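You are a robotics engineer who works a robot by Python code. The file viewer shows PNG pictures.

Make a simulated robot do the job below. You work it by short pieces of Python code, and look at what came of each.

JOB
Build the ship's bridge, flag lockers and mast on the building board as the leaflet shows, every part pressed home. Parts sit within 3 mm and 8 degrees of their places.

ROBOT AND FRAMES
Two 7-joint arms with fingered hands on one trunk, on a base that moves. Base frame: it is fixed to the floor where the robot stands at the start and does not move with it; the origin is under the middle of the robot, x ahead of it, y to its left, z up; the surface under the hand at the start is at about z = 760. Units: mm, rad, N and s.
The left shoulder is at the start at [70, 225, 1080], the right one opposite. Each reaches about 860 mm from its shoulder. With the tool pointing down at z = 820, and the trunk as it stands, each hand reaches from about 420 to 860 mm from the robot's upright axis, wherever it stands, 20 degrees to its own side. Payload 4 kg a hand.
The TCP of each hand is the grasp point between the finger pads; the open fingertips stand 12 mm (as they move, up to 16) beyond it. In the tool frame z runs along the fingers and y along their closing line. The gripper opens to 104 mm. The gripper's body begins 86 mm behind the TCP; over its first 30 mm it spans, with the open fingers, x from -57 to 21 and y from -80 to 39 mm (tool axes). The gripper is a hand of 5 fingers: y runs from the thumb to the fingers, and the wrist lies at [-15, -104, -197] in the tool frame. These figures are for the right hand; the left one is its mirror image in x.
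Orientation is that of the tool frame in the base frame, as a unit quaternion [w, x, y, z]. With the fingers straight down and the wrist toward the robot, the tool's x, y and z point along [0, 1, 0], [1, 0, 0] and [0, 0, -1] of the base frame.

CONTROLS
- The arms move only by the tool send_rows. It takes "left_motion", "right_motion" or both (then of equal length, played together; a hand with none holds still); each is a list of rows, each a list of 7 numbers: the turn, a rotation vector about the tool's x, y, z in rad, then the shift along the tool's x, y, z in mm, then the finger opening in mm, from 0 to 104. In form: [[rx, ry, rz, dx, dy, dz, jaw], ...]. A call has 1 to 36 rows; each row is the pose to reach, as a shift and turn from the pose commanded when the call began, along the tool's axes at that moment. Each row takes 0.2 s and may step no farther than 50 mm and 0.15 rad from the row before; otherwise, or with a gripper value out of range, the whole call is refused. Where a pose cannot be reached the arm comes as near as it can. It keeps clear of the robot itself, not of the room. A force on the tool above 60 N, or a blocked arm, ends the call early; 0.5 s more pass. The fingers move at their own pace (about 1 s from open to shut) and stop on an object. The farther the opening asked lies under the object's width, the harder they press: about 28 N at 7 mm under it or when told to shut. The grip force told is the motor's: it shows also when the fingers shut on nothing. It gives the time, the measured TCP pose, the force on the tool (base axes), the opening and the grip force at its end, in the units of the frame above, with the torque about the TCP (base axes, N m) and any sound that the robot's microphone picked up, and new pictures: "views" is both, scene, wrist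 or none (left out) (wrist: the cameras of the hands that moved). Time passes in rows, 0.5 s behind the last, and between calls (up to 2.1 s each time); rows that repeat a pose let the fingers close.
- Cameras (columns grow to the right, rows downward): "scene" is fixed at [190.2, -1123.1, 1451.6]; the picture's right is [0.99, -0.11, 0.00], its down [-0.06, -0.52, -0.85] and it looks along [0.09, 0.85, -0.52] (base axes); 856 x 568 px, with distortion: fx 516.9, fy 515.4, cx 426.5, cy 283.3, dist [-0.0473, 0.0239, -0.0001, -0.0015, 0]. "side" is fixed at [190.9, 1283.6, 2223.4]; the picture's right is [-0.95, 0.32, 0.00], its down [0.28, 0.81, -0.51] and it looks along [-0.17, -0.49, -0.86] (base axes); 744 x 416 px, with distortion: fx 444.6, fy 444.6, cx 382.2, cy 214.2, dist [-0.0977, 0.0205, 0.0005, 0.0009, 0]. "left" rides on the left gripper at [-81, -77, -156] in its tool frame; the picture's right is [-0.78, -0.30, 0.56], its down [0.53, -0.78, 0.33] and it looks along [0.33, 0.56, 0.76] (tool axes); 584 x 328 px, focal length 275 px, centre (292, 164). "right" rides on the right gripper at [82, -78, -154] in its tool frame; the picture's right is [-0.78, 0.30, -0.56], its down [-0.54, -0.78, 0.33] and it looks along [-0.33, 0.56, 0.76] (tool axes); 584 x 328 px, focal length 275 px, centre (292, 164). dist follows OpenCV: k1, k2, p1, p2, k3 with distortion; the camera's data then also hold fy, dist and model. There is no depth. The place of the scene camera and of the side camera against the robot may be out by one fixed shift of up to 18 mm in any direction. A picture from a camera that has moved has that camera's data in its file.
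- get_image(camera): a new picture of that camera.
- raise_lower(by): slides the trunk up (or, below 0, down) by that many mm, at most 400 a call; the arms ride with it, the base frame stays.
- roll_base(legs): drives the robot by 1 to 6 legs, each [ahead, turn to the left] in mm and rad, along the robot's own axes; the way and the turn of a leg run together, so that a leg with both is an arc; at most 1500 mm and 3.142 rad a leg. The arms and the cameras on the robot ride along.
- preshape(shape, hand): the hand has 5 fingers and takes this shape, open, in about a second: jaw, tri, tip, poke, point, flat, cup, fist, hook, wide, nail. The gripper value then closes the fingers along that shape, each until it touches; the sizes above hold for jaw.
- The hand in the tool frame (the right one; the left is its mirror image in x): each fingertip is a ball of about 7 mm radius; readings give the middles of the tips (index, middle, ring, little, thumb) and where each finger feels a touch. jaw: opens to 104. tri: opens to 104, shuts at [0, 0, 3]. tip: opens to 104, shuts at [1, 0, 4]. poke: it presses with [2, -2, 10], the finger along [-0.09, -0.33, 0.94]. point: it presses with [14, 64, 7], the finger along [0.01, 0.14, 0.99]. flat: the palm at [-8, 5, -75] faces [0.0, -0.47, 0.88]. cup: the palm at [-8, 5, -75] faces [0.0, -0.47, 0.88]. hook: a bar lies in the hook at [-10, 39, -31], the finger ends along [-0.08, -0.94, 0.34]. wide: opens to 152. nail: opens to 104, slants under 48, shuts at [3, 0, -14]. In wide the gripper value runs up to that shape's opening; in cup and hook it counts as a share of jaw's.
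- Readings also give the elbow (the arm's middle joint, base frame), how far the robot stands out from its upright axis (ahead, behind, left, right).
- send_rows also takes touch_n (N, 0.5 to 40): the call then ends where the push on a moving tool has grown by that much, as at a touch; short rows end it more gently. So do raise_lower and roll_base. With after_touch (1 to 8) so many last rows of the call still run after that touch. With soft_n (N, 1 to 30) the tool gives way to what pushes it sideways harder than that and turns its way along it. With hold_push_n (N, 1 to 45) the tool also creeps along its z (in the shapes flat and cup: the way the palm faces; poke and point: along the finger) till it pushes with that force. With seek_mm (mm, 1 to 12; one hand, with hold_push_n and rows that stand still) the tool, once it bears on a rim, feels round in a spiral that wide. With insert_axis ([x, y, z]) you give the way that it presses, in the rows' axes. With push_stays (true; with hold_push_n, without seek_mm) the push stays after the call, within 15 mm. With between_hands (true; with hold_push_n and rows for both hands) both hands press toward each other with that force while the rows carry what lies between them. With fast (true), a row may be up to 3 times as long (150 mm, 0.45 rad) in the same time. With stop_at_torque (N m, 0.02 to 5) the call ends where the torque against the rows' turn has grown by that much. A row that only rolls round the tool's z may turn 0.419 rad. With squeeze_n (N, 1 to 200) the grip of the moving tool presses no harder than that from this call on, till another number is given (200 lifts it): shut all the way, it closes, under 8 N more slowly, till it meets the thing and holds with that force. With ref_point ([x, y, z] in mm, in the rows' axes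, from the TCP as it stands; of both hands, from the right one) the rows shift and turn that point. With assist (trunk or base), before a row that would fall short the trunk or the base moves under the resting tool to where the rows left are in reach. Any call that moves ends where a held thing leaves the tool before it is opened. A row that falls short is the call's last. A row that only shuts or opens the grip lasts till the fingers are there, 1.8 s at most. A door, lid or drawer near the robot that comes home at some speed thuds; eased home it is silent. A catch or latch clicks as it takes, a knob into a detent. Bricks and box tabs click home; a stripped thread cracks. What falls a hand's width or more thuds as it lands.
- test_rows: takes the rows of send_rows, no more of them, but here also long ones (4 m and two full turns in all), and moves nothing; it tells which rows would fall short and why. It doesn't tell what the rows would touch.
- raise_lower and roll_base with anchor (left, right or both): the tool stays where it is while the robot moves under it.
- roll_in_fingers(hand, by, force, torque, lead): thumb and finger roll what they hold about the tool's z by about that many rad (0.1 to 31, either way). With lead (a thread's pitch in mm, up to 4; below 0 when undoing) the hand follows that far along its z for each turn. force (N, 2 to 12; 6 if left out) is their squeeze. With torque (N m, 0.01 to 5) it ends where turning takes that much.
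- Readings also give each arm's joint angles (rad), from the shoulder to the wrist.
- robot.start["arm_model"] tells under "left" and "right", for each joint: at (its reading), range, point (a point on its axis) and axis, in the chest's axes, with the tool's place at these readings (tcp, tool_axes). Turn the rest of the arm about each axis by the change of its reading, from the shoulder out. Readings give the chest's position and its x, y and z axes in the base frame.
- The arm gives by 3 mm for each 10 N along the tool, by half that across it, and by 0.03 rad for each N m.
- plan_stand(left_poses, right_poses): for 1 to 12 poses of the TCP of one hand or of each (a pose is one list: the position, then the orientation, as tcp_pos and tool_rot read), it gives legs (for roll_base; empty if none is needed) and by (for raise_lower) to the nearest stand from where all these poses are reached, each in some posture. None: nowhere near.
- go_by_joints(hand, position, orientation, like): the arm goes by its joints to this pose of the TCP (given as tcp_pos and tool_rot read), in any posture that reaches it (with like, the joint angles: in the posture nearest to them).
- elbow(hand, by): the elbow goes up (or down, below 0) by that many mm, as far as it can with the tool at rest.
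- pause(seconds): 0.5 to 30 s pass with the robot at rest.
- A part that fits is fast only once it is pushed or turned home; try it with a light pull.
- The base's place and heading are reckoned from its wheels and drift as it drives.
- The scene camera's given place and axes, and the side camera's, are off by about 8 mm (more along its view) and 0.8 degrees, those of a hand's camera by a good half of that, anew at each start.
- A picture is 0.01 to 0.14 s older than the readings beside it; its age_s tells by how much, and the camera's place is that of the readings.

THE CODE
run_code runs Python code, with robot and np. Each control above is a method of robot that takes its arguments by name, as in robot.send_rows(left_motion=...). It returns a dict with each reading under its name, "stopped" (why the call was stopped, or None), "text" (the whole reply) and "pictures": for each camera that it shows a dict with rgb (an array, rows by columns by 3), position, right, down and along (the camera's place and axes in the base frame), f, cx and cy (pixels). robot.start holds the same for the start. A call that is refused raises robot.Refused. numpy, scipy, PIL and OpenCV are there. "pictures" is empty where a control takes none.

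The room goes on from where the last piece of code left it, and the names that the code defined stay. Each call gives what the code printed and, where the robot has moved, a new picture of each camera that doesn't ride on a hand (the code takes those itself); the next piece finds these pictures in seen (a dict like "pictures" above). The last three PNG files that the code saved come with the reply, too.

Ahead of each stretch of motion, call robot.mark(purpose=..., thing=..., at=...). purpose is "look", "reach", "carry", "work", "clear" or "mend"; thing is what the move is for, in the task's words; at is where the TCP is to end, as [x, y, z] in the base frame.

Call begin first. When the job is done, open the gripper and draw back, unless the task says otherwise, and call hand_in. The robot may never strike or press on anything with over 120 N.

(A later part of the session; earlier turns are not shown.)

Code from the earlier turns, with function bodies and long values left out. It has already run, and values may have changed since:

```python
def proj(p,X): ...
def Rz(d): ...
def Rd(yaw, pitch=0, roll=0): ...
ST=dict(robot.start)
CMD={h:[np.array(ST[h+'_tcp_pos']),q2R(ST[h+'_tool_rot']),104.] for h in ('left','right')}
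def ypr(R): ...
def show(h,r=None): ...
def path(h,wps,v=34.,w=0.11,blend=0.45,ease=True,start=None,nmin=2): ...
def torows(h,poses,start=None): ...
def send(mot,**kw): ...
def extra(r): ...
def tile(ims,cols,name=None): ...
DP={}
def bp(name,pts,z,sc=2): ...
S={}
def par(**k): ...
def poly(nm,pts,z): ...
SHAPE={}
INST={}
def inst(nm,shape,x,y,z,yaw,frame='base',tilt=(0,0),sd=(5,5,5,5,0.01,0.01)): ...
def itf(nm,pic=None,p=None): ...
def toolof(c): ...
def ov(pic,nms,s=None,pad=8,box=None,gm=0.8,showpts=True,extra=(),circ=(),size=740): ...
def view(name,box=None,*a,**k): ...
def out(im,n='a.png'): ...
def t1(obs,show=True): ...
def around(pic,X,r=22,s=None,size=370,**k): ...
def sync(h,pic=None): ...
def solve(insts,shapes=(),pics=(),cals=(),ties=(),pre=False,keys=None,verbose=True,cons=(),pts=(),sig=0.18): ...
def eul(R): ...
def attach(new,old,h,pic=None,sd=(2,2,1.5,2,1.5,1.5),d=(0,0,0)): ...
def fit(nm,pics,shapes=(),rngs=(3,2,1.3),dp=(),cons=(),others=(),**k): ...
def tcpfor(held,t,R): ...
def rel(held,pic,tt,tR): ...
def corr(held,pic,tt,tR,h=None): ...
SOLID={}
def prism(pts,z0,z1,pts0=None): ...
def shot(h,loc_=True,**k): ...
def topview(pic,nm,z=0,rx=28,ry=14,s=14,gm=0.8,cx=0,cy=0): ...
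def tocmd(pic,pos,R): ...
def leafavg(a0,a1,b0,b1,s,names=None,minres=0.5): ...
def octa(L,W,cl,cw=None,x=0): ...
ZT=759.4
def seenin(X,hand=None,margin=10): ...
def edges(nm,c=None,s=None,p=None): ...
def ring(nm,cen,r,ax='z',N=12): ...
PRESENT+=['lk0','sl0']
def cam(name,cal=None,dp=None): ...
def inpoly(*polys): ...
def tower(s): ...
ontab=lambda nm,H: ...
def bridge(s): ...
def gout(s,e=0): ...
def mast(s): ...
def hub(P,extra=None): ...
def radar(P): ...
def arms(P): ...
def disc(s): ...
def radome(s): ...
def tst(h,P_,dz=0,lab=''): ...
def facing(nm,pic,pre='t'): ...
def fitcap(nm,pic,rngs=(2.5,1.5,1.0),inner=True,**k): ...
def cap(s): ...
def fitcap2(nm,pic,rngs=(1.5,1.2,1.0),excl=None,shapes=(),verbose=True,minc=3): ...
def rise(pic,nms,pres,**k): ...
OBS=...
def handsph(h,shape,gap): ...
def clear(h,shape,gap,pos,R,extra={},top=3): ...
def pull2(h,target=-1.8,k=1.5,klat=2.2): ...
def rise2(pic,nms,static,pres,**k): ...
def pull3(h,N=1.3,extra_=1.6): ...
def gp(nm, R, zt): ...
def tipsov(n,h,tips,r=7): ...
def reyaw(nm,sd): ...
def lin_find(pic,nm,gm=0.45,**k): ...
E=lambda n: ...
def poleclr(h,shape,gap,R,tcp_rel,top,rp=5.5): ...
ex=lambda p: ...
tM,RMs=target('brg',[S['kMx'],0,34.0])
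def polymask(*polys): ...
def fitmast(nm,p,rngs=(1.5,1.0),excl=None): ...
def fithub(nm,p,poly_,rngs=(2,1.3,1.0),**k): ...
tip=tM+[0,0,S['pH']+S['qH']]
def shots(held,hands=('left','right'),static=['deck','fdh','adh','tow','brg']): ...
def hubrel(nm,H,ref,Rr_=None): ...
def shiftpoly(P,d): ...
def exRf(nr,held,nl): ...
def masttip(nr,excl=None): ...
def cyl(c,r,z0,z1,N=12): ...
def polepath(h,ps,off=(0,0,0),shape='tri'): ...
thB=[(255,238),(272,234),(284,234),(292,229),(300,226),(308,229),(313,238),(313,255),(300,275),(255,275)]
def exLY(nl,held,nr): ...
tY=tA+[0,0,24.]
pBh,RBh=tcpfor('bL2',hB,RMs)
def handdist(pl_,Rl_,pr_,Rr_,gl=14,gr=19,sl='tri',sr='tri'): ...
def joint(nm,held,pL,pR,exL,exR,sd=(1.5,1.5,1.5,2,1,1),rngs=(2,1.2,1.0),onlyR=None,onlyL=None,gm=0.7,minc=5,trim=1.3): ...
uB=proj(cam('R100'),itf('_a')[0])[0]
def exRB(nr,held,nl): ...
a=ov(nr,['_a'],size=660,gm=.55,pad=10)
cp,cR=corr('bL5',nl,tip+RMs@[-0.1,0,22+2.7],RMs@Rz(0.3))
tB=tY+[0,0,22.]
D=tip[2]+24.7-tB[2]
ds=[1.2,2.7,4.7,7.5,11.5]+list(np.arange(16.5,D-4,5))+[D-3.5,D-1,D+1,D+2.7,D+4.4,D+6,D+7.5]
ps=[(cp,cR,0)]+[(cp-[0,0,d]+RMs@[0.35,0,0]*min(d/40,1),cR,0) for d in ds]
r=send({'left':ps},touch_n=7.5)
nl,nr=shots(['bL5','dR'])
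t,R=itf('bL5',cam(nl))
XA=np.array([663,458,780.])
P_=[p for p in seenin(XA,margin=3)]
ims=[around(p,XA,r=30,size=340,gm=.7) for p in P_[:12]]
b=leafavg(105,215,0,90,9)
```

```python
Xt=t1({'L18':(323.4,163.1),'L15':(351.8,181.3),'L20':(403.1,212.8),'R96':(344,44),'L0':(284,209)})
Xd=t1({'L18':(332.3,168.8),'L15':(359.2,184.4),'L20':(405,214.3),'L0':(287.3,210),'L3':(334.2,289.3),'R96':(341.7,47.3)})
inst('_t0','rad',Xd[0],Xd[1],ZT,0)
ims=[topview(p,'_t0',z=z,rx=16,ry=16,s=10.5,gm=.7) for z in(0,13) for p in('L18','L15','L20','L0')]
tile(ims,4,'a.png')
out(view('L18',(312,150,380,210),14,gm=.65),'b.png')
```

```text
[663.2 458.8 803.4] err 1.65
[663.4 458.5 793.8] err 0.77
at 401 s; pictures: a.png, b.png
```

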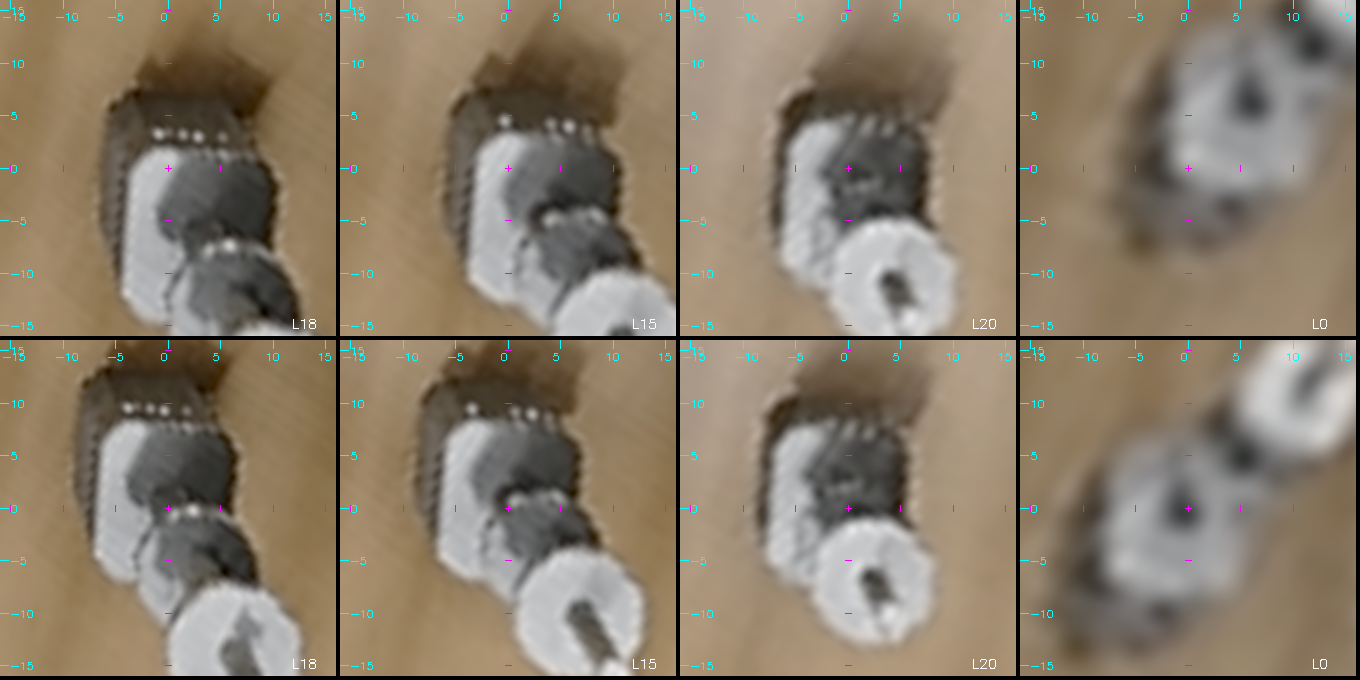

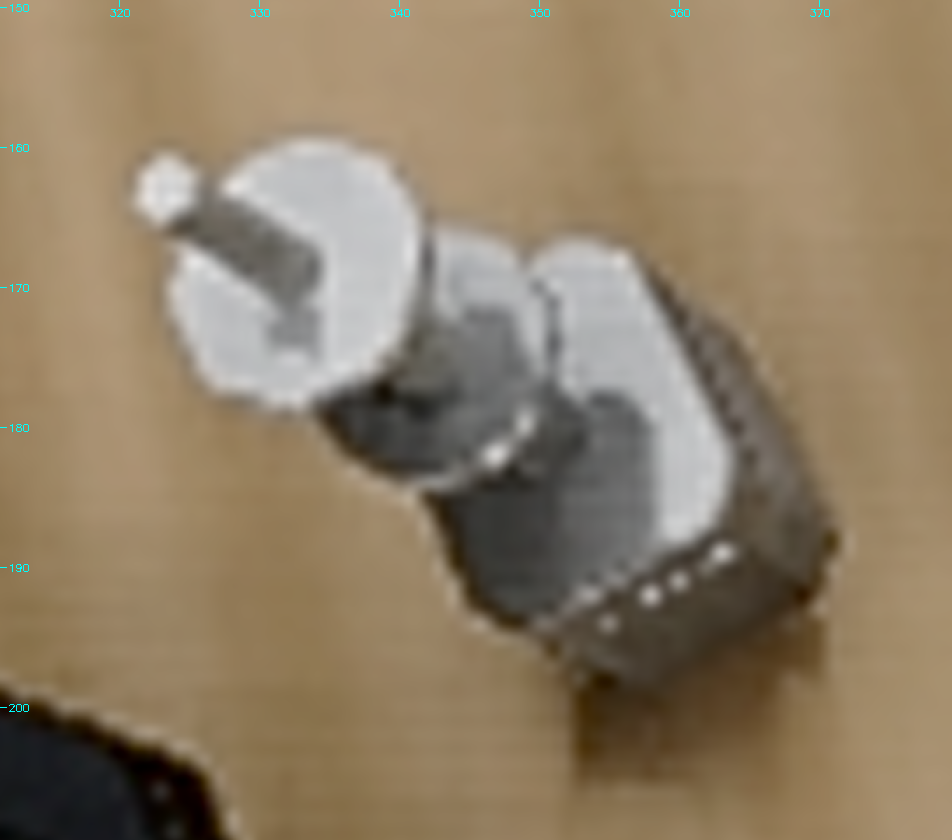

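```python
par(NL=(15.2,1),NW=(13,1),Nc=(2,.7),NH=(12.5,1.5),Ne=(0,.4),Nz1=(11,2),Nz2=(22,2),Nr1=(5.3,1),Nr2=(5.4,1),Nz3=(31.5,2),Nr3=(1.3,.4))
def antenna(s):
    O=octa(s['NL'],s['NW'],s['Nc']); B=octa(s['NL']+2*s['Ne'],s['NW']+2*s['Ne'],s['Nc'])
    return {**poly('t',O,0),**poly('f',B,-s['NH']),**{f's{i}':(np.r_[O[i],0],np.r_[B[i],-s['NH']]) for i in range(8)},**ring('ca',(0,0,s['Nz1']),s['Nr1'],N=12),**ring('cb',(0,0,s['Nz2']),s['Nr2'],N=12),**ring('cc',(0,0,s['Nz3']),s['Nr3'],N=6)}
SHAPE['ant']=antenna
SOLID['ant']=lambda s:[prism(octa(s['NL'],s['NW'],s['Nc']),-s['NH'],0)]+[prism([(r_*np.cos(t),r_*np.sin(t)) for t in np.arange(12)*np.pi/6],z-1.2,z) for r_,z in((s['Nr1'],s['Nz1']),(s['Nr2'],s['Nz2']))]
inst('ant0','ant',663.2,458.8,ZT+12.5,86,sd=(3,3,3,5,.01,.01))
pics=['L18','L15','L20','L17','L3','L0']
print({p:(p in DP) for p in pics})
fit('ant0',pics[:4],['NL','NW','Nc','NH','Ne','Nz1','Nz2','Nr1','Nr2','Nz3','Nr3'],rngs=(2.5,1.8,1.2,1.0),minc=5,trim=0.6,cons=[ontab('ant0','NH')],usemask=False)
tile([ov(p,['ant0'],size=450,gm=.7,pad=5) for p in pics],3,'a.png')
```

```text
{'L18': True, 'L15': True, 'L20': True, 'L17': True, 'L3': True, 'L0': True}
i ant0 [662.96, 459.41, 773.01, 85.26, -0.0, -0.0] sd [0.04, 0.08, 0.16, 0.21, 0.01, 0.01]
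NL=15.0(0.1) NW=12.9(0.1) Nc=2.1(0.0) NH=12.2(0.1) Ne=-0.3(0.0) Nz1=10.4(0.1) Nz2=22.1(0.1) Nr1=5.4(0.0) Nr2=5.4(0.0) Nz3=31.9(0.1) Nr3=1.3(0.0) 
rms {'L18:ant0': 0.24, 'L15:ant0': 0.54, 'L20:ant0': 0.63, 'L17:ant0': 0.53}
at 401 s; pictures: a.png
```

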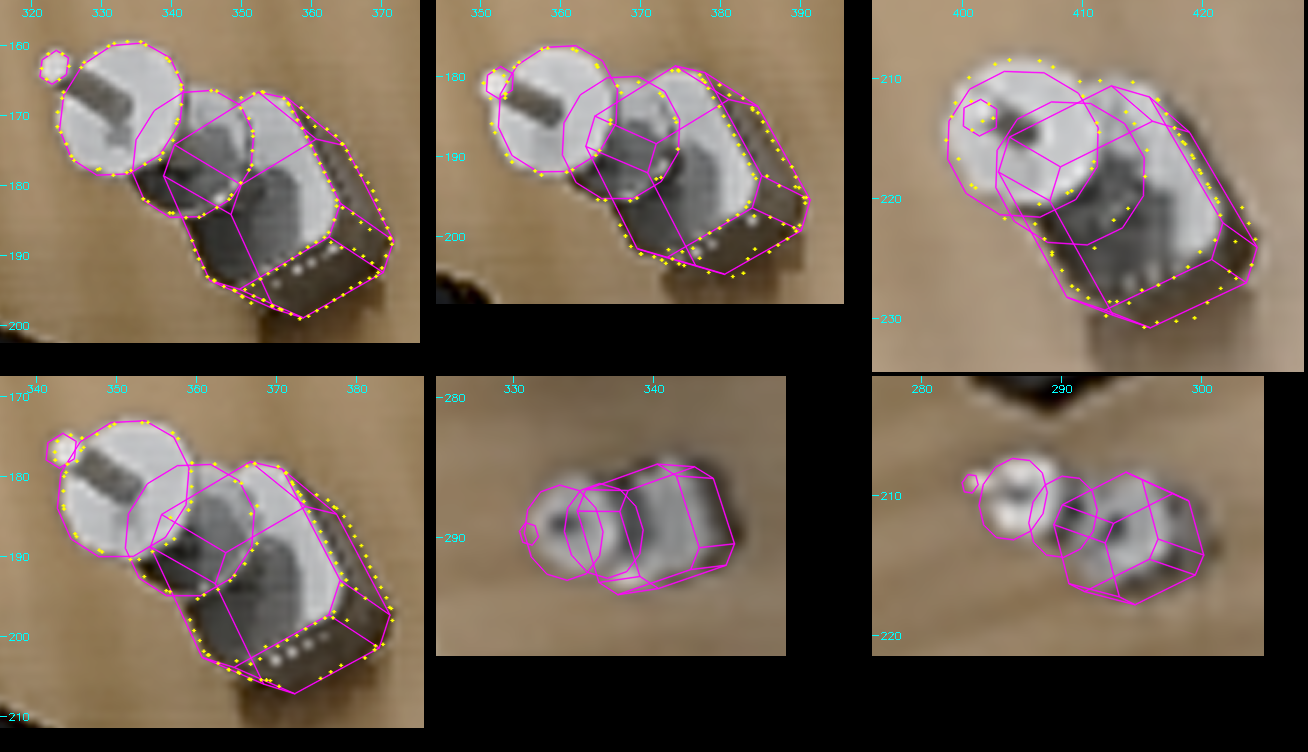

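```python
gx=bp('L48',[(492.5,250)],770,sc=1)[0]; print(gx); OBS['ggear']=(gx[:2],16,772)
for u in[(386.5,233),(396.5,270),(434.5,264)]: w_=bp('L48',[u],763,sc=1)[0]; OBS['wash%d'%u[0]]=(w_[:2],8,764)
def shipdist(h,shape,gap,pos,R,top=None):
    """least distance of the hand's spheres from mast, yards, radars and bridge"""
    Sp=handsph(h,shape,gap); P=(Sp[:,:3]@R.T+pos-tM)@RMs
    def seg(a,b,r):
        a=np.array(a,float); b=np.array(b,float); s=np.clip((P-a)@(b-a)/((b-a)@(b-a)),0,1); return (np.linalg.norm(P-a-s[:,None]*(b-a),axis=1)-Sp[:,3]-r).min()
    d={'pole':seg((0,0,0),(0,0,111),4.5),'hubs':seg((0,0,-34),(0,0,62),10),'yardL':seg((0,-76,47),(0,76,47),2),'antL':min(seg((0,y,47),(0,y,59),1.5) for y in(-72,-55,55,72)),'radA':seg((25,-11,21),(25,11,21),4),'radB':seg((17,-9,68),(17,9,68),3),'rdm':seg((20,-18,-19),(20,18,-19),8)}
    if top: d.update({'yardS':seg((0,-60,88.7),(0,60,88.7),2),'antS':min(seg((0,y,88),(0,y,99),1.5) for y in(-56,-43,43,56))})
    k=min(d,key=d.get); return k,round(float(d[k]))
tS0,RS0=itf('yardS0'); RS_=Rd(eul(RS0)[0],0,-8); PS=tS0+[0,0,-7]-RS_@[-0.2,0,3.5]
offL=np.array([0.3,2.7,3.8])
sync('left'); CMD['left'][2]=0; p,R,_=CMD['left']
ps=[(p+[0,0,0.5],R,26),(p+[0,0,1.2],R,26)]
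ps+=path('left',[(p+RMs@[3,0,24],R,26),(p+RMs@[70,0,40],R,27),(PS+offL+[0,10,130],Rd(7,0,-7),28),(PS+offL+[0,0,24],RS_,28)],start=list(ps[-1]),v=25)
print(len(ps),[shipdist('left','tri',j/2+7.5,q-[0,1,2],R_) for q,R_,j in ps],shipdist('left','tri',14,PS,RS_),clear('left','tri',22,PS,RS_))
print(robot.test_rows(left_motion=torows('left',ps))['text'][:60])
tst('left',[(PS,RS_),(PS+[0,0,120],RS_),(tip+[20,110,40],Rd(-60,0,-8)),(tip+[0,0,45],Rd(-101,0,-8)),(tip+[0,0,-28],Rd(-101,0,-8)),(tip+[0,0,30],Rd(-113,0,-8)),(tip+[0,0,-28],Rd(-113,0,-8))])
```

```text
[606.1 134.6 770. ]
18 [('hubs', 2), ('hubs', 2), ('hubs', 5), ('pole', 8), ('radB', 18), ('radB', 32), ('radB', 48), ('radB', 64), ('radB', 83), ('radA', 97), ('pole', 102), ('pole', 103), ('pole', 102), ('pole', 96), ('radB', 86), ('radB', 73), ('radB', 65), ('radB', 64)] ('radA', 57) [('ggear', 4.8), ('rprop', 9.4), ('cone2', 35.5)]
every row is in reach
left fingertips at the last pose, as n
 0 every row is in reach
at 401 s; pictures: scene, side
```

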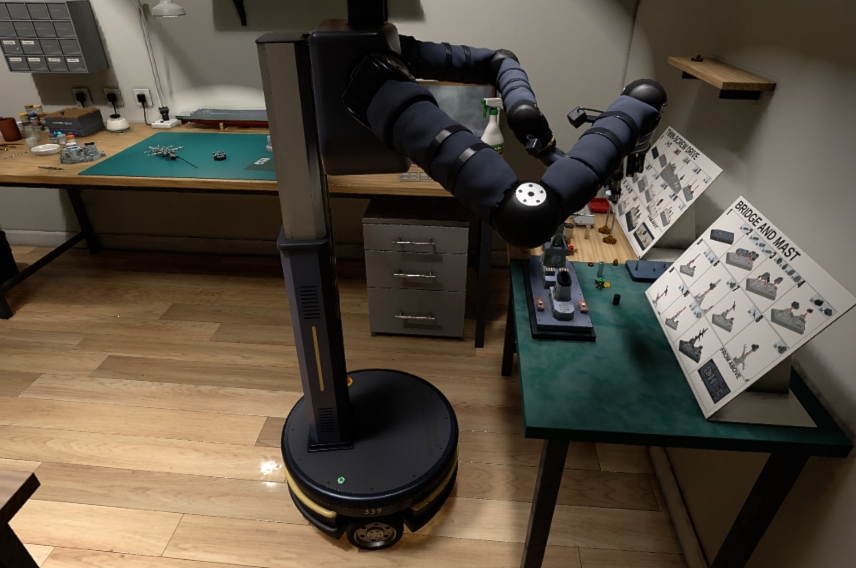

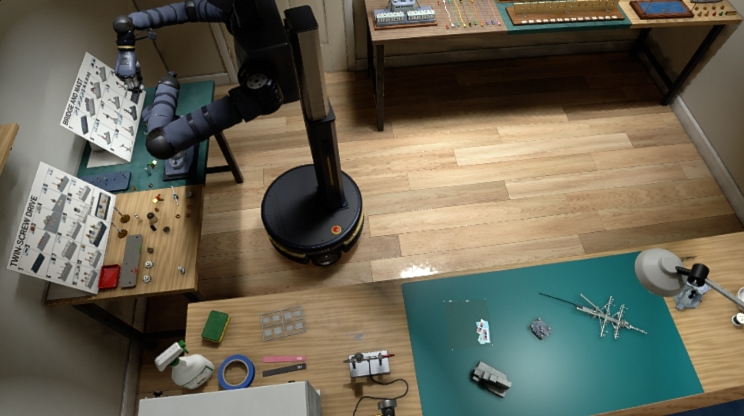

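```python
robot.mark(purpose='reach',thing='short yard',at=[float(x) for x in PS])
ps=[(q,R_,26) for q,R_,j in ps]
r=send({'left':ps}); show('left'); extra(r); print(ST['left_fingertips'])
nl=shot('left'); nr=shots(['dR'],hands=('right',))[0]
I=INST['yardS0']; INST['yardS0l']=dict(I,p=I['p'].copy(),p0=I['p'].copy(),sd=np.array([1,1,.3,1.5,.1,.1]))
fit('yardS0l',[nl],rngs=(1.5,1.0),minc=4); print(INST['yardS0l']['p']-I['p'])
tile([ov(nl,['yardS0l'],size=660,gm=.6,box=(240,160,400,320)),ov(nr,['colB','mast','yardL','colA','brg'],size=660,gm=.6,box=(135,30,275,150))],2,'a.png')
```

```text
left t 405.9 pos [656.6 131.  801. ] ypr [ 9.7 -0.3 -8.2] F [0.6, 0.6, -0.2] M [-0.02, 0.0, 0.03] gap 25.1 grip 0.2 stopped None
   q [1.084, 0.675, -1.805, 1.777, 0.319, -1.045, 1.817] chest [140.0, -0.6, 1260.2]
  >> left joints allow a turn about the tool's z of: [6.283, -2.094]
[[-8.5, 19.4, 4.6], [9.2, 20.3, 3.8], [24.7, -6.6, -55.1], [36.2, -9.3, -62.4], [0.0, -21.1, 3.2]]
d L77 [-0.8, -1.12, -2.62, -0.42, -0.05, 0.7] sd [0.45, 0.3, 0.36, 0.07, 0.08, 0.09]
rms {'L77:deck': 0.05, 'L77:fdh': 0.06}
map 35 0.04
true-cmd [-0.56, -0.72, -1.74] [-0.11, -0.31, -0.18]
R103 true-cmd [-2.4 -2.8 -1.4] map 87 {'deck': 202, 'fdh': 84, 'adh': 142, 'tow': 54, 'brg': 140}
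i yardS0l [657.27, 126.53, 779.54, 9.26, 0.04, -0.01] sd [0.08, 0.09, 0.26, 0.1, 0.09, 0.09]
rms {'L77:yardS0l': 0.2}
[ 0.1 -0.1  0.2 -0.3  0.  -0. ]
at 406 s; pictures: scene, side, a.png
```

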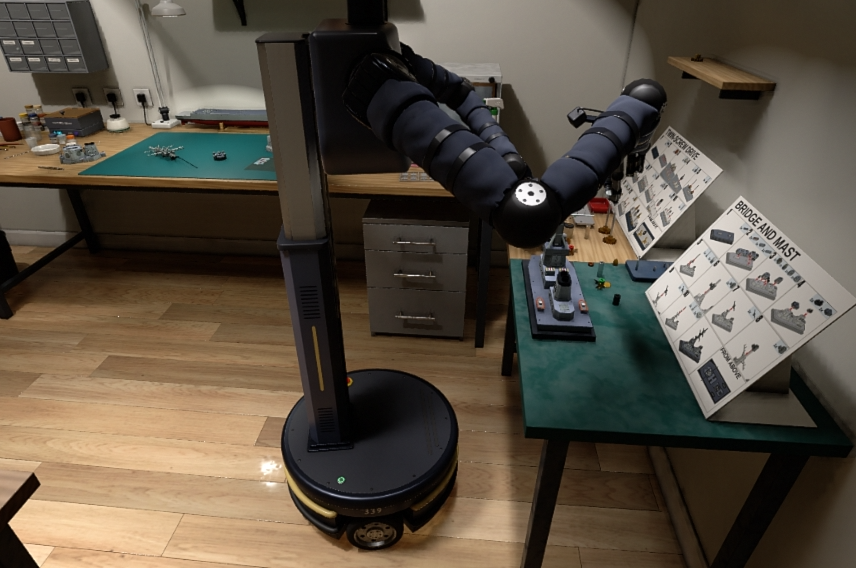

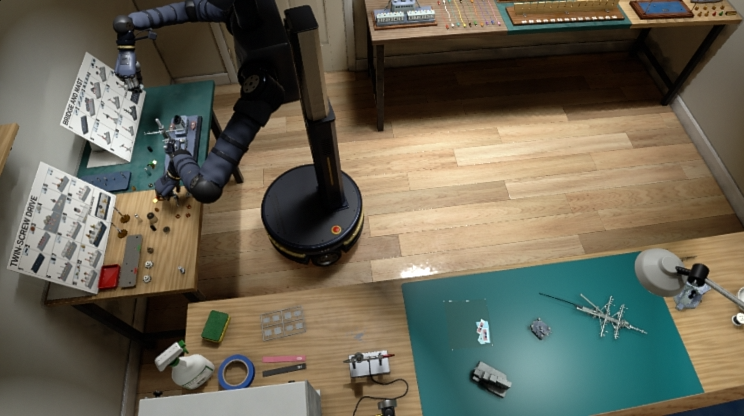

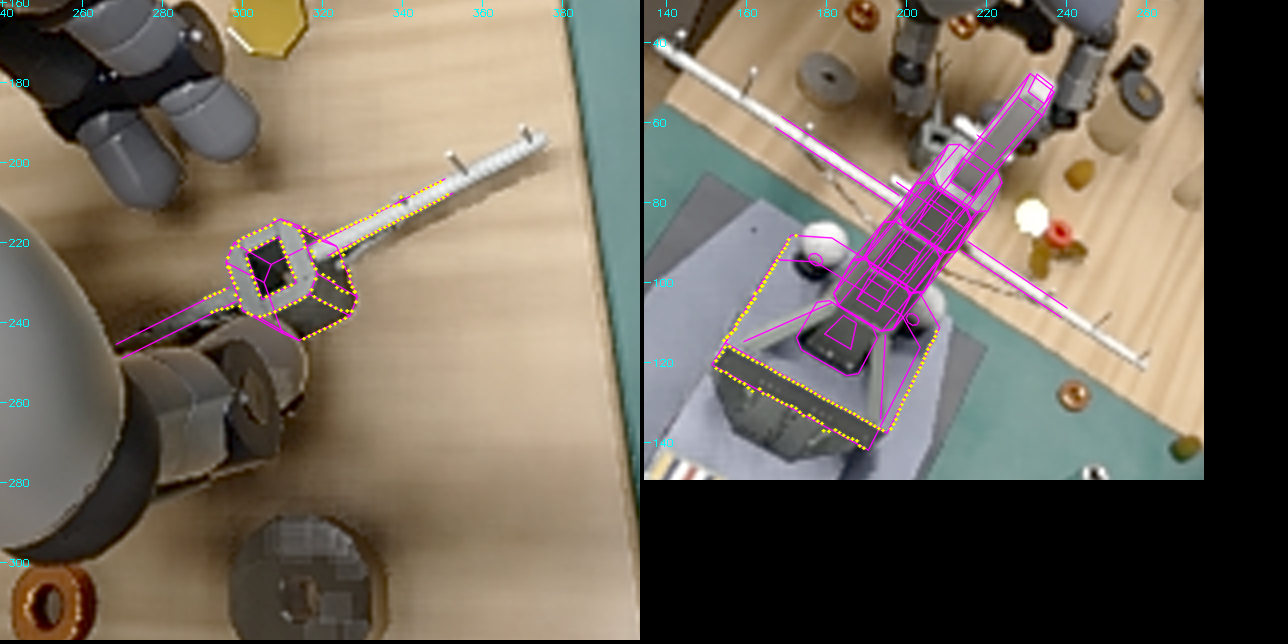

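```python
tS0,RS0=itf('yardS0l'); RS_=Rd(eul(RS0)[0],0,-8); PS=tS0+[0,0,-7.2]-RS_@[0.1,0,3.5]
robot.mark(purpose='reach',thing='short yard',at=[float(x) for x in PS])
cl,cRl=tocmd(nl,PS,RS_)
r=send({'left':path('left',[(cl+[0,0,14],cRl,26),(cl,cRl,26)],v=5)},touch_n=3); show('left'); extra(r); print(r.get('left_touch'),ST['left_fingertips'])
nl=shot('left'); I=INST['yardS0l']; INST['_z']=dict(I,p=I['p'].copy(),p0=I['p'].copy(),sd=np.array([1,1,.3,1,.1,.1]))
fit('_z',[nl],rngs=(1.5,1.0),minc=4); dd=INST['_z']['p']-I['p']; err=RS_.T@(toolof(cam(nl))[0]-PS-dd[:3]); print(dd,'tcp err in tool axes',err,ypr(toolof(cam(nl))[1])-ypr(RS_))
if not r['stopped'] and np.abs(err).max()<3:
    if np.abs(err[:2]).max()>0.8: cl=cl-RS_@(err*0.5)
    r=send({'left':[(cl,cRl,26),(cl,cRl,0),(cl,cRl,0),(cl,cRl,0)]},squeeze_n=11); show('left'); extra(r); print(ST['left_fingertips'],r.get('left_touch'))
    nl=shot('left'); attach('sL_','_z','left',nl,sd=(1.5,1.5,.4,6,2,2))
out(ov(nl,['sL_'],size=800,gm=.6,box=(240,160,390,270)),'b.png')
```

```text
left t 407.8 pos [656.3 128.8 775.2] ypr [ 9.4  0.  -7.8] F [0.9, 0.3, 0.4] M [0.01, -0.02, -0.04] gap 25.1 grip 0.1 stopped None
   q [1.045, 0.642, -1.826, 1.705, 0.269, -1.007, 1.848] chest [140.1, -0.6, 1259.7]
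  >> left joints allow a turn about the tool's z of: [6.283, -2.443]
None [[-8.5, 19.4, 4.6], [9.2, 20.3, 3.8], [24.7, -6.6, -55.1], [36.2, -9.3, -62.4], [0.0, -21.1, 3.2]]
d L78 [-0.53, -1.69, -0.73, -0.13, 0.78, -0.28] sd [0.44, 0.27, 0.35, 0.06, 0.06, 0.07]
rms {'L78:deck': 0.05, 'L78:fdh': 0.06}
map 25 0.04
true-cmd [-0.99, 0.17, -2.81] [-0.13, -0.34, -0.07]
i _z [657.11, 126.24, 780.19, 9.19, -0.01, -0.04] sd [0.09, 0.1, 0.24, 0.11, 0.09, 0.09]
rms {'L78:_z': 0.17}
[-0.2 -0.3  0.7 -0.1 -0.1 -0. ] tcp err in tool axes [ 1.4 -0.1  1.5] [-0.  -0.   0.1]
left t 409.5 pos [656.7 128.4 777.4] ypr [ 9.4  0.  -7.8] F [0.1, -1.0, -0.1] M [0.03, -0.01, -0.03] gap 10.9 grip 8.0 stopped None
   q [1.047, 0.641, -1.824, 1.707, 0.272, -1.011, 1.845] chest [140.0, -0.6, 1259.7]
  >> left joints allow a turn about the tool's z of: [6.283, -2.443]
[[-9.5, 13.1, 4.2], [7.7, 12.0, 4.1], [24.4, -7.2, -61.6], [34.9, -8.6, -67.2], [0.6, -12.2, 3.3]] [[-5.5, 8.2, 3.3], [6.1, 8.7, 4.7], None, None, [-0.3, -6.7, 3.0]]
d L79 [-0.2, -2.36, -0.7, 0.07, 0.32, -0.62] sd [0.44, 0.27, 0.35, 0.06, 0.06, 0.07]
rms {'L79:deck': 0.06, 'L79:fdh': 0.06}
map 25 0.03
true-cmd [-0.82, -0.14, -2.22] [-0.14, -0.36, -0.07]
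at 409 s; pictures: scene, side, b.png
```

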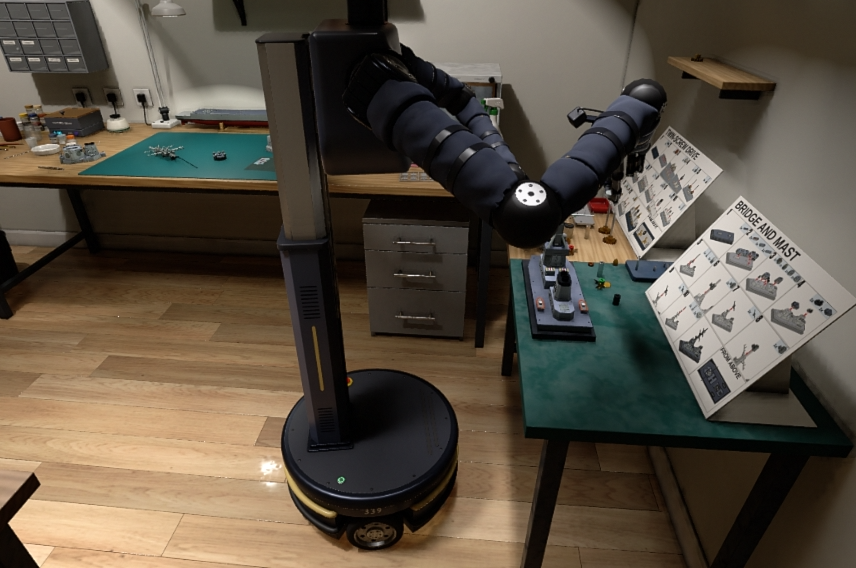

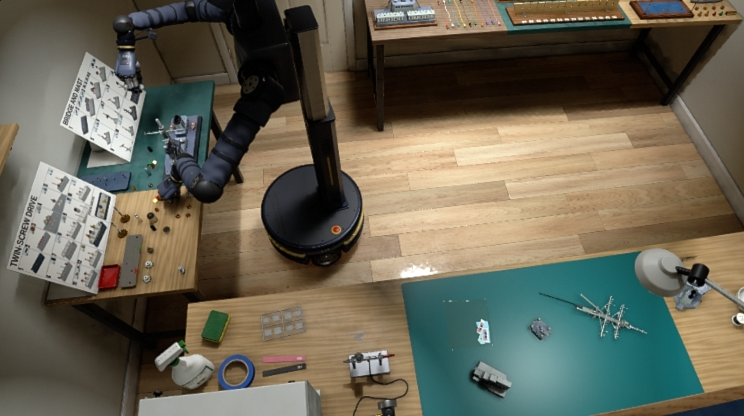

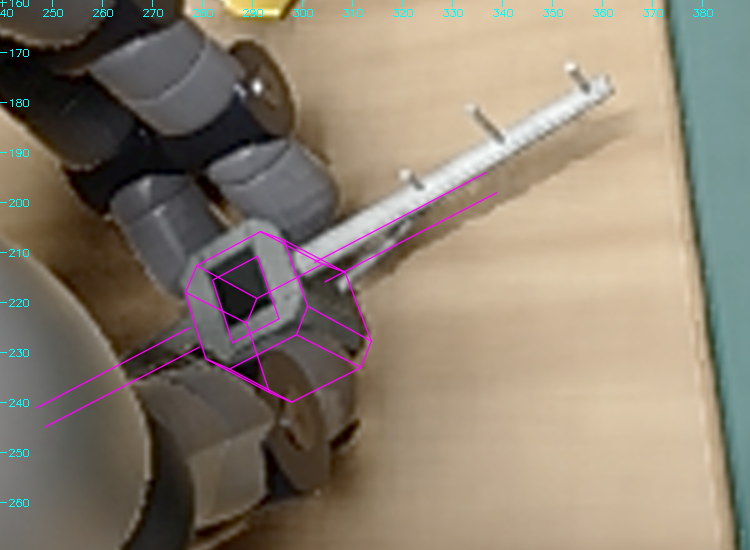

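```python
thS=[(255,238),(268,233),(284,232.5),(292,229),(299,225),(306,227),(311,236),(312,255),(300,275),(255,275)]
INST['sL_']['p'][0]+=1.4; INST['sL_']['p'][3]+=2; INST['sL_']['p0']=INST['sL_']['p'].copy()
fithub('sL_',nl,thS,rngs=(2.5,1.5,1.0))
a=ov(nl,['sL_'],size=660,gm=.6,box=(255,170,365,260))
Rsh=RMs@Rz(180); hS=tip+[0,0,20+9.]; pSh,RSh=tcpfor('sL_',hS,Rsh); print(pSh,ypr(RSh))
offL=np.array([-1.0,1.0,2.2]); pl0,Rl0,_=CMD['left']
pl=path('left',[(pl0+[0,0,50],Rl0,0),((655,125,950),Rd(-35,0,-8),0),((640,65,1062),Rd(-80,0,-8),0),(pSh+offL+[0,0,18],RSh,0),(pSh+offL,RSh,0)],v=28,w=0.11)
W_,RW_=toolof(cam('R103'))
print(len(pl),[shipdist('left','tri',14,q,R_)[1] for q,R_,j in pl],min(handdist(q,R_,W_,RW_) for q,R_,j in pl),robot.test_rows(left_motion=torows('left',pl))['text'][:30])
robot.mark(purpose='carry',thing='short yard',at=[float(x) for x in pSh-[0,0,50.5]])
r=send({'left':pl}); show('left'); extra(r); print(ST['left_fingertips'],r.get('left_touch'))
nl,nr=shots(['sL_','dR'])
I=INST['sL_']; INST['sL2']=dict(I,p=I['p'].copy(),p0=I['p'].copy(),sd=np.array([1,1,.4,3,2,2.])); fithub('sL2',nl,thS,rngs=(2.5,1.5,1.0)); rel('sL2',nl,hS,Rsh)
t,R=itf('sL2',cam(nl)); inst('_a','yardS',*t,0); INST['_a']['p'][3:]=eul(R)
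tile([a,ov(nl,['sL2','mast','colB'],size=660,gm=.6,box=(255,170,385,290))],2,'a.png')
out(view(nr,(170,0,320,110),8,gm=.6,lines=list(edges('_a',cam(nr)).values())+list(edges('mast',cam(nr)).values())),'b.png')
```

```text
i sL_ [1.4, -1.57, 4.74, 2.82, 1.05, 7.32] sd [0.13, 0.15, 0.27, 0.15, 0.27, 0.23]
rms {'L79:sL_': 0.2}
[ 619.3  -47.8 1041.1] [-103.7    1.4   -7.3]
23 [60, 63, 72, 87, 104, 119, 133, 130, 128, 126, 122, 114, 108, 105, 101, 97, 91, 79, 59, 41, 31, 24, 17] 59 every row is in reach
left fin
left t 414.5 pos [ 618.8  -44.2 1041.4] ypr [-103.6    1.5   -7.6] F [-0.2, -0.1, 0.2] M [0.02, -0.02, 0.03] gap 10.8 grip 7.9 stopped None
   q [1.587, 0.344, -1.676, 1.449, 2.182, -1.072, -0.846] chest [139.6, -0.7, 1257.5]
  >> left joints allow a turn about the tool's z of: [2.094, -2.967]
[[-9.5, 13.1, 4.2], [7.7, 12.0, 4.1], [25.2, -3.9, -66.4], [37.3, -5.7, -70.2], [0.6, -12.2, 3.3]] [[-4.4, 8.9, 3.1], [6.6, 8.2, 4.0], None, None, [0.6, -6.9, 3.0]]
L80 true-cmd [ 1.3  1.2 -2.9] map 12 {'deck': 182, 'fdh': 140, 'adh': 84, 'tow': 61, 'brg': 168}
R104 true-cmd [-2.  -2.5 -1.5] map 87 {'deck': 202, 'fdh': 86, 'adh': 143, 'tow': 55, 'brg': 138}
i sL2 [1.18, -1.15, 4.67, 2.13, -0.16, 6.12] sd [0.13, 0.15, 0.27, 0.14, 0.28, 0.23]
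rms {'L80:sL2': 0.2}
part - target (target axes): [-2.47, 0.34, -0.86] yaw,pitch,roll [-0.58, -1.39, -1.47]
at 415 s; pictures: scene, side, a.png, b.png
```

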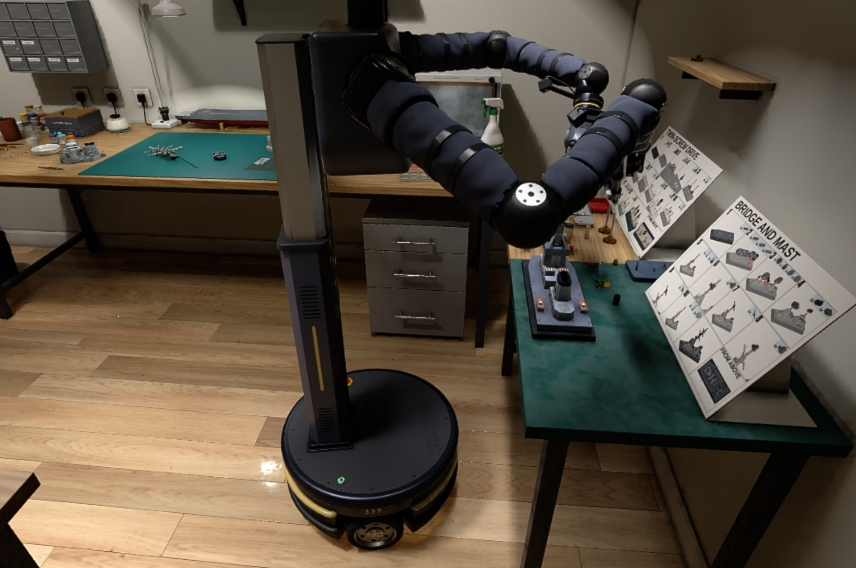

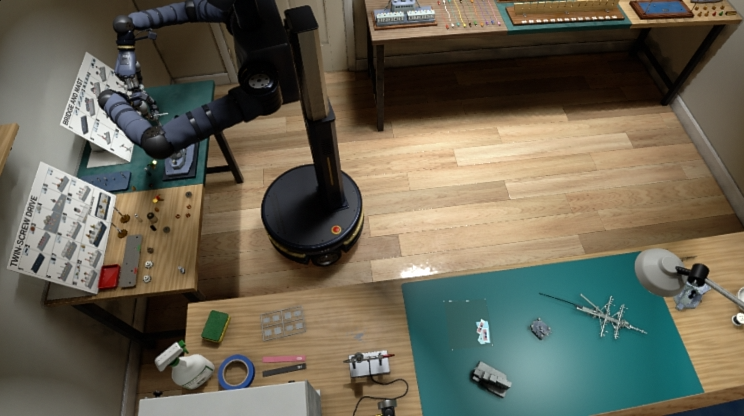

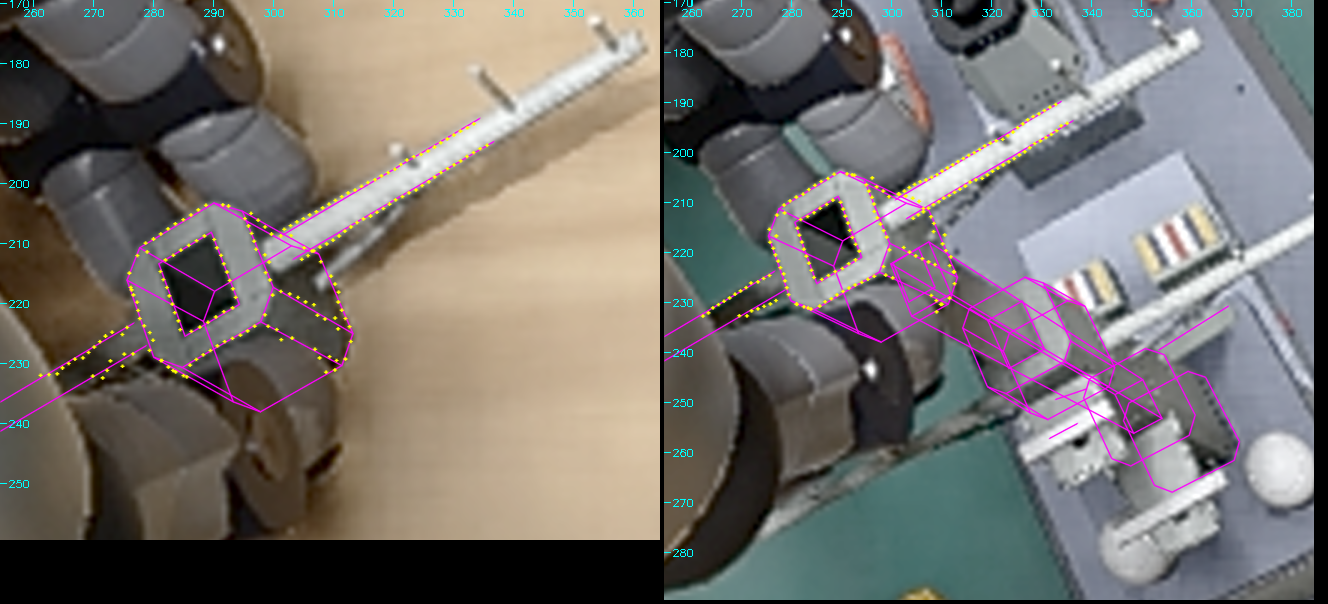

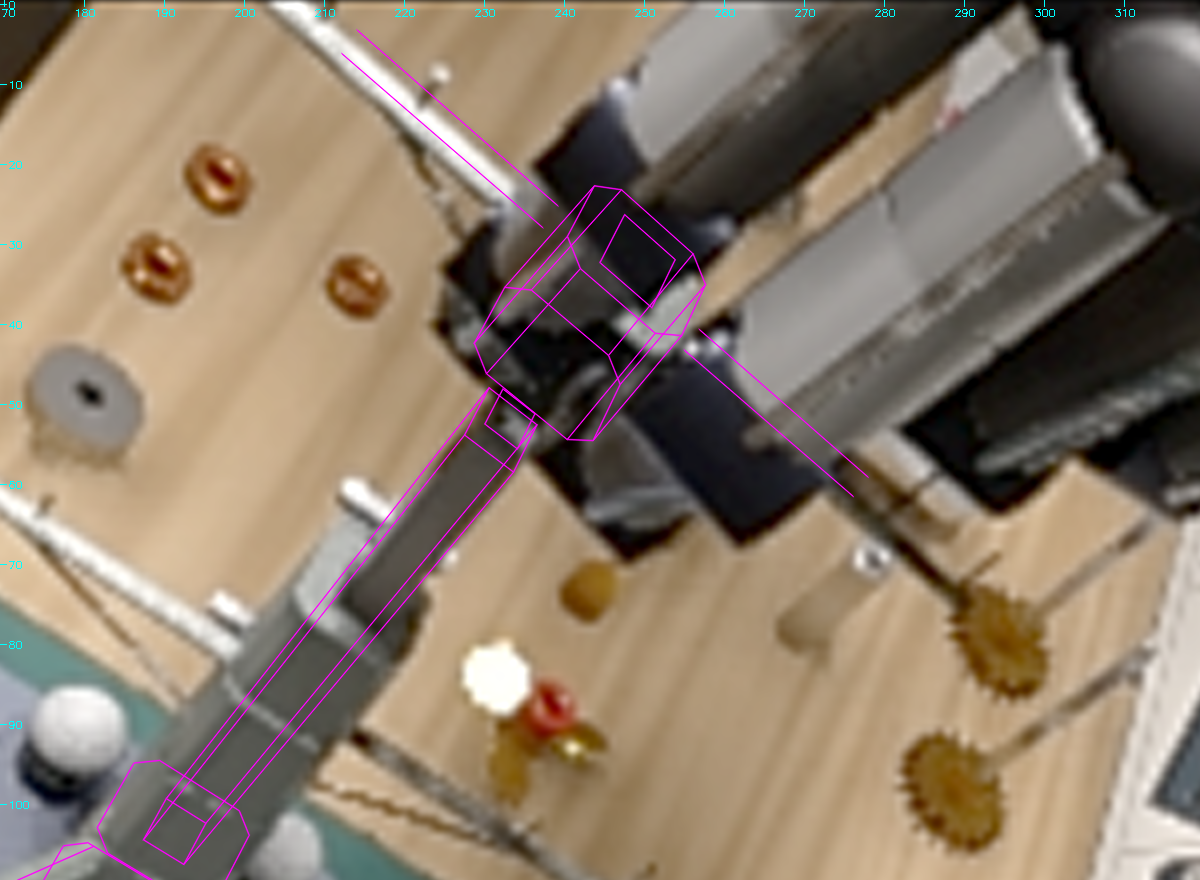

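```python
print([k for k in SHAPE['yardS'](S) if k[0] not in 'tfsh'],{k:S[k] for k in S if k.startswith('Za')})
S['Za1']=50.
uS=proj(cam('R104'),itf('_a')[0])[0]
def exRS(nr,held,nl):
    d=proj(cam(nr),itf(held,cam(nl))[0])[0]-uS
    return lambda p:(p[:,0]>232+d[0])&(p[:,0]<277+d[0])
keys=[k for k in SHAPE['yardS'](S) if k[0] not in 'tfsh_']
joint('_a','sL2',nl,nr,inpoly(thS,[(200,200),(266,200),(266,280),(200,280)]),exRS(nr,'sL2',nl),sd=(1.5,1.5,1.5,2,2,2),rngs=(2.5,1.5,1.0),onlyR=keys)
hubrel('_a',20,tip,Rsh)
tile([ov(nl,['_a'],size=660,gm=.6,box=(255,170,365,260)),ov(nr,['_a'],size=660,gm=.6,box=(195,0,305,90))],2,'a.png')
```

```text
['da', 'db'] {'Zaz': np.float64(-3.3001103451979183), 'Za1': 35.0, 'Zar': np.float64(1.4028109799705322)}
i _a [619.02, -46.86, 1044.46, -101.35, -1.69, -0.68] sd [0.03, 0.03, 0.04, 0.06, 0.31, 0.08]
rms {'L80:_a': 0.17, 'R104:_a': 0.21}
moved [ 0.1 -0.4 -0.7  0.3 -0.3  0.8]
top [-2.1, 0.56, 27.44] [-0.3, -1.69, -0.67] bottom [-1.52, 0.32, 7.45]
at 415 s; pictures: a.png
```

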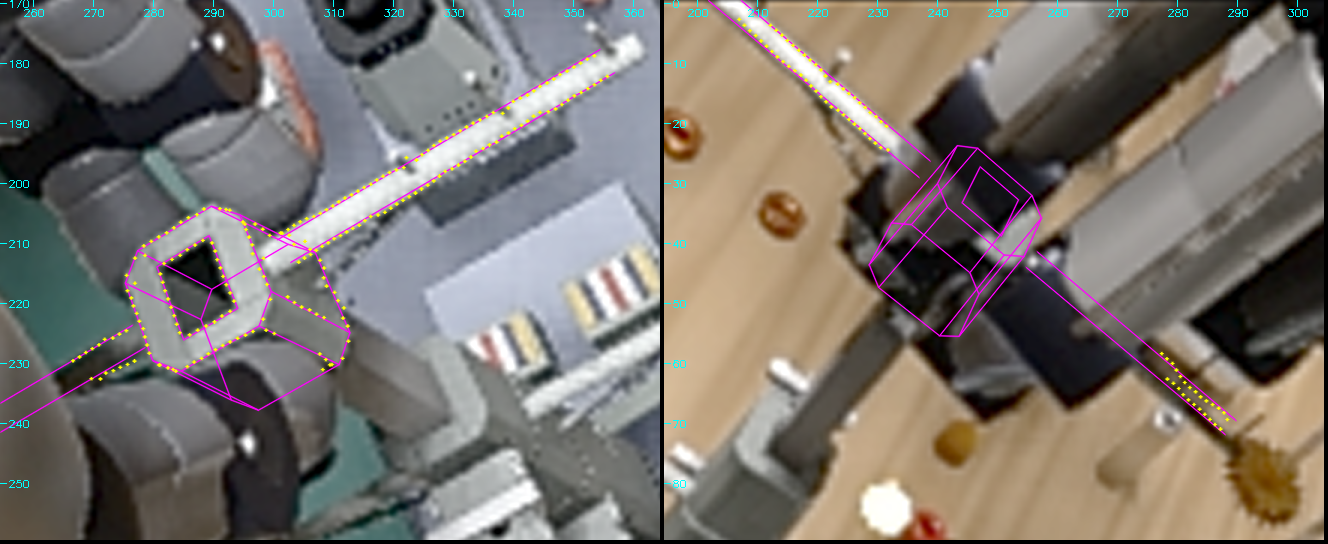

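```python
def exRS(nr,held,nl):
    d=proj(cam(nr),itf(held,cam(nl))[0])[0]-uS
    return lambda p:(p[:,0]>232+d[0])
exLS=inpoly(thS,[(200,200),(266,200),(266,280),(200,280)])
joint('_a','sL2',nl,nr,exLS,exRS(nr,'sL2',nl),sd=(1.5,1.5,1.5,2,2,2),rngs=(2.5,1.5,1.0),onlyR=keys); hubrel('_a',20,tip,Rsh)
attach('sL3','_a','left',nl,sd=(.5,.5,.3,1,.7,.7)); print(INST['sL3']['p'])
cp,cR=corr('sL3',nl,tip+RMs@[-0.05,0,20+3.5],Rsh@Rz(0.3))
r=send({'left':path('left',[(cp+[0,0,2.5],cR,0),(cp,cR,0)],v=3,w=0.02)},touch_n=2.5); show('left'); extra(r)
nl,nr=shots(['sL3','dR'])
joint('_a','sL3',nl,nr,exLS,exRS(nr,'sL3',nl),sd=(1,1,1,1.5,1.5,1.5),onlyR=keys); hubrel('_a',20,tip,Rsh)
tile([ov(nl,['_a','mast'],size=660,gm=.6,box=(255,170,365,260)),ov(nr,['_a','mast'],size=660,gm=.6,box=(195,0,305,90))],2,'a.png')
```

```text
i _a [619.17, -47.13, 1044.02, -101.82, -1.55, -1.54] sd [0.04, 0.06, 0.1, 0.11, 0.29, 0.2]
rms {'L80:_a': 0.17, 'R104:_a': 0.08}
moved [ 0.3 -0.7 -1.1 -0.2 -0.2 -0.1]
top [-1.86, 0.77, 26.99] [-0.77, -1.54, -1.54] bottom [-1.33, 0.22, 7.01]
[ 1.7 -0.5  3.6  1.9 -0.3  6. ]
left t 416.0 pos [ 617.7  -48.  1036.9] ypr [-102.6    0.1   -6.1] F [-1.4, 0.5, -0.2] M [0.01, -0.03, -0.02] gap 10.8 grip 7.8 stopped None
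   q [1.6, 0.344, -1.695, 1.484, 2.14, -1.033, -0.799] chest [139.6, -1.2, 1257.4]
  >> left joints allow a turn about the tool's z of: [2.094, -3.142]
L81 true-cmd [ 1.1  0.6 -3.3] map 9 {'deck': 197, 'fdh': 142, 'adh': 79, 'tow': 56, 'brg': 160}
R105 true-cmd [-1.9 -3.  -1.6] map 86 {'deck': 202, 'fdh': 85, 'adh': 141, 'tow': 56, 'brg': 138}
i _a [617.5, -49.46, 1040.4, -99.83, 0.32, 0.48] sd [0.05, 0.06, 0.1, 0.11, 0.3, 0.18]
rms {'L81:_a': 0.16, 'R105:_a': 0.12}
moved [-0.2  0.2  0.3  1.   0.6  0.5]
top [0.74, -0.42, 23.38] [1.22, 0.32, 0.48] bottom [0.63, -0.26, 3.38]
at 416 s; pictures: scene, side, a.png
```

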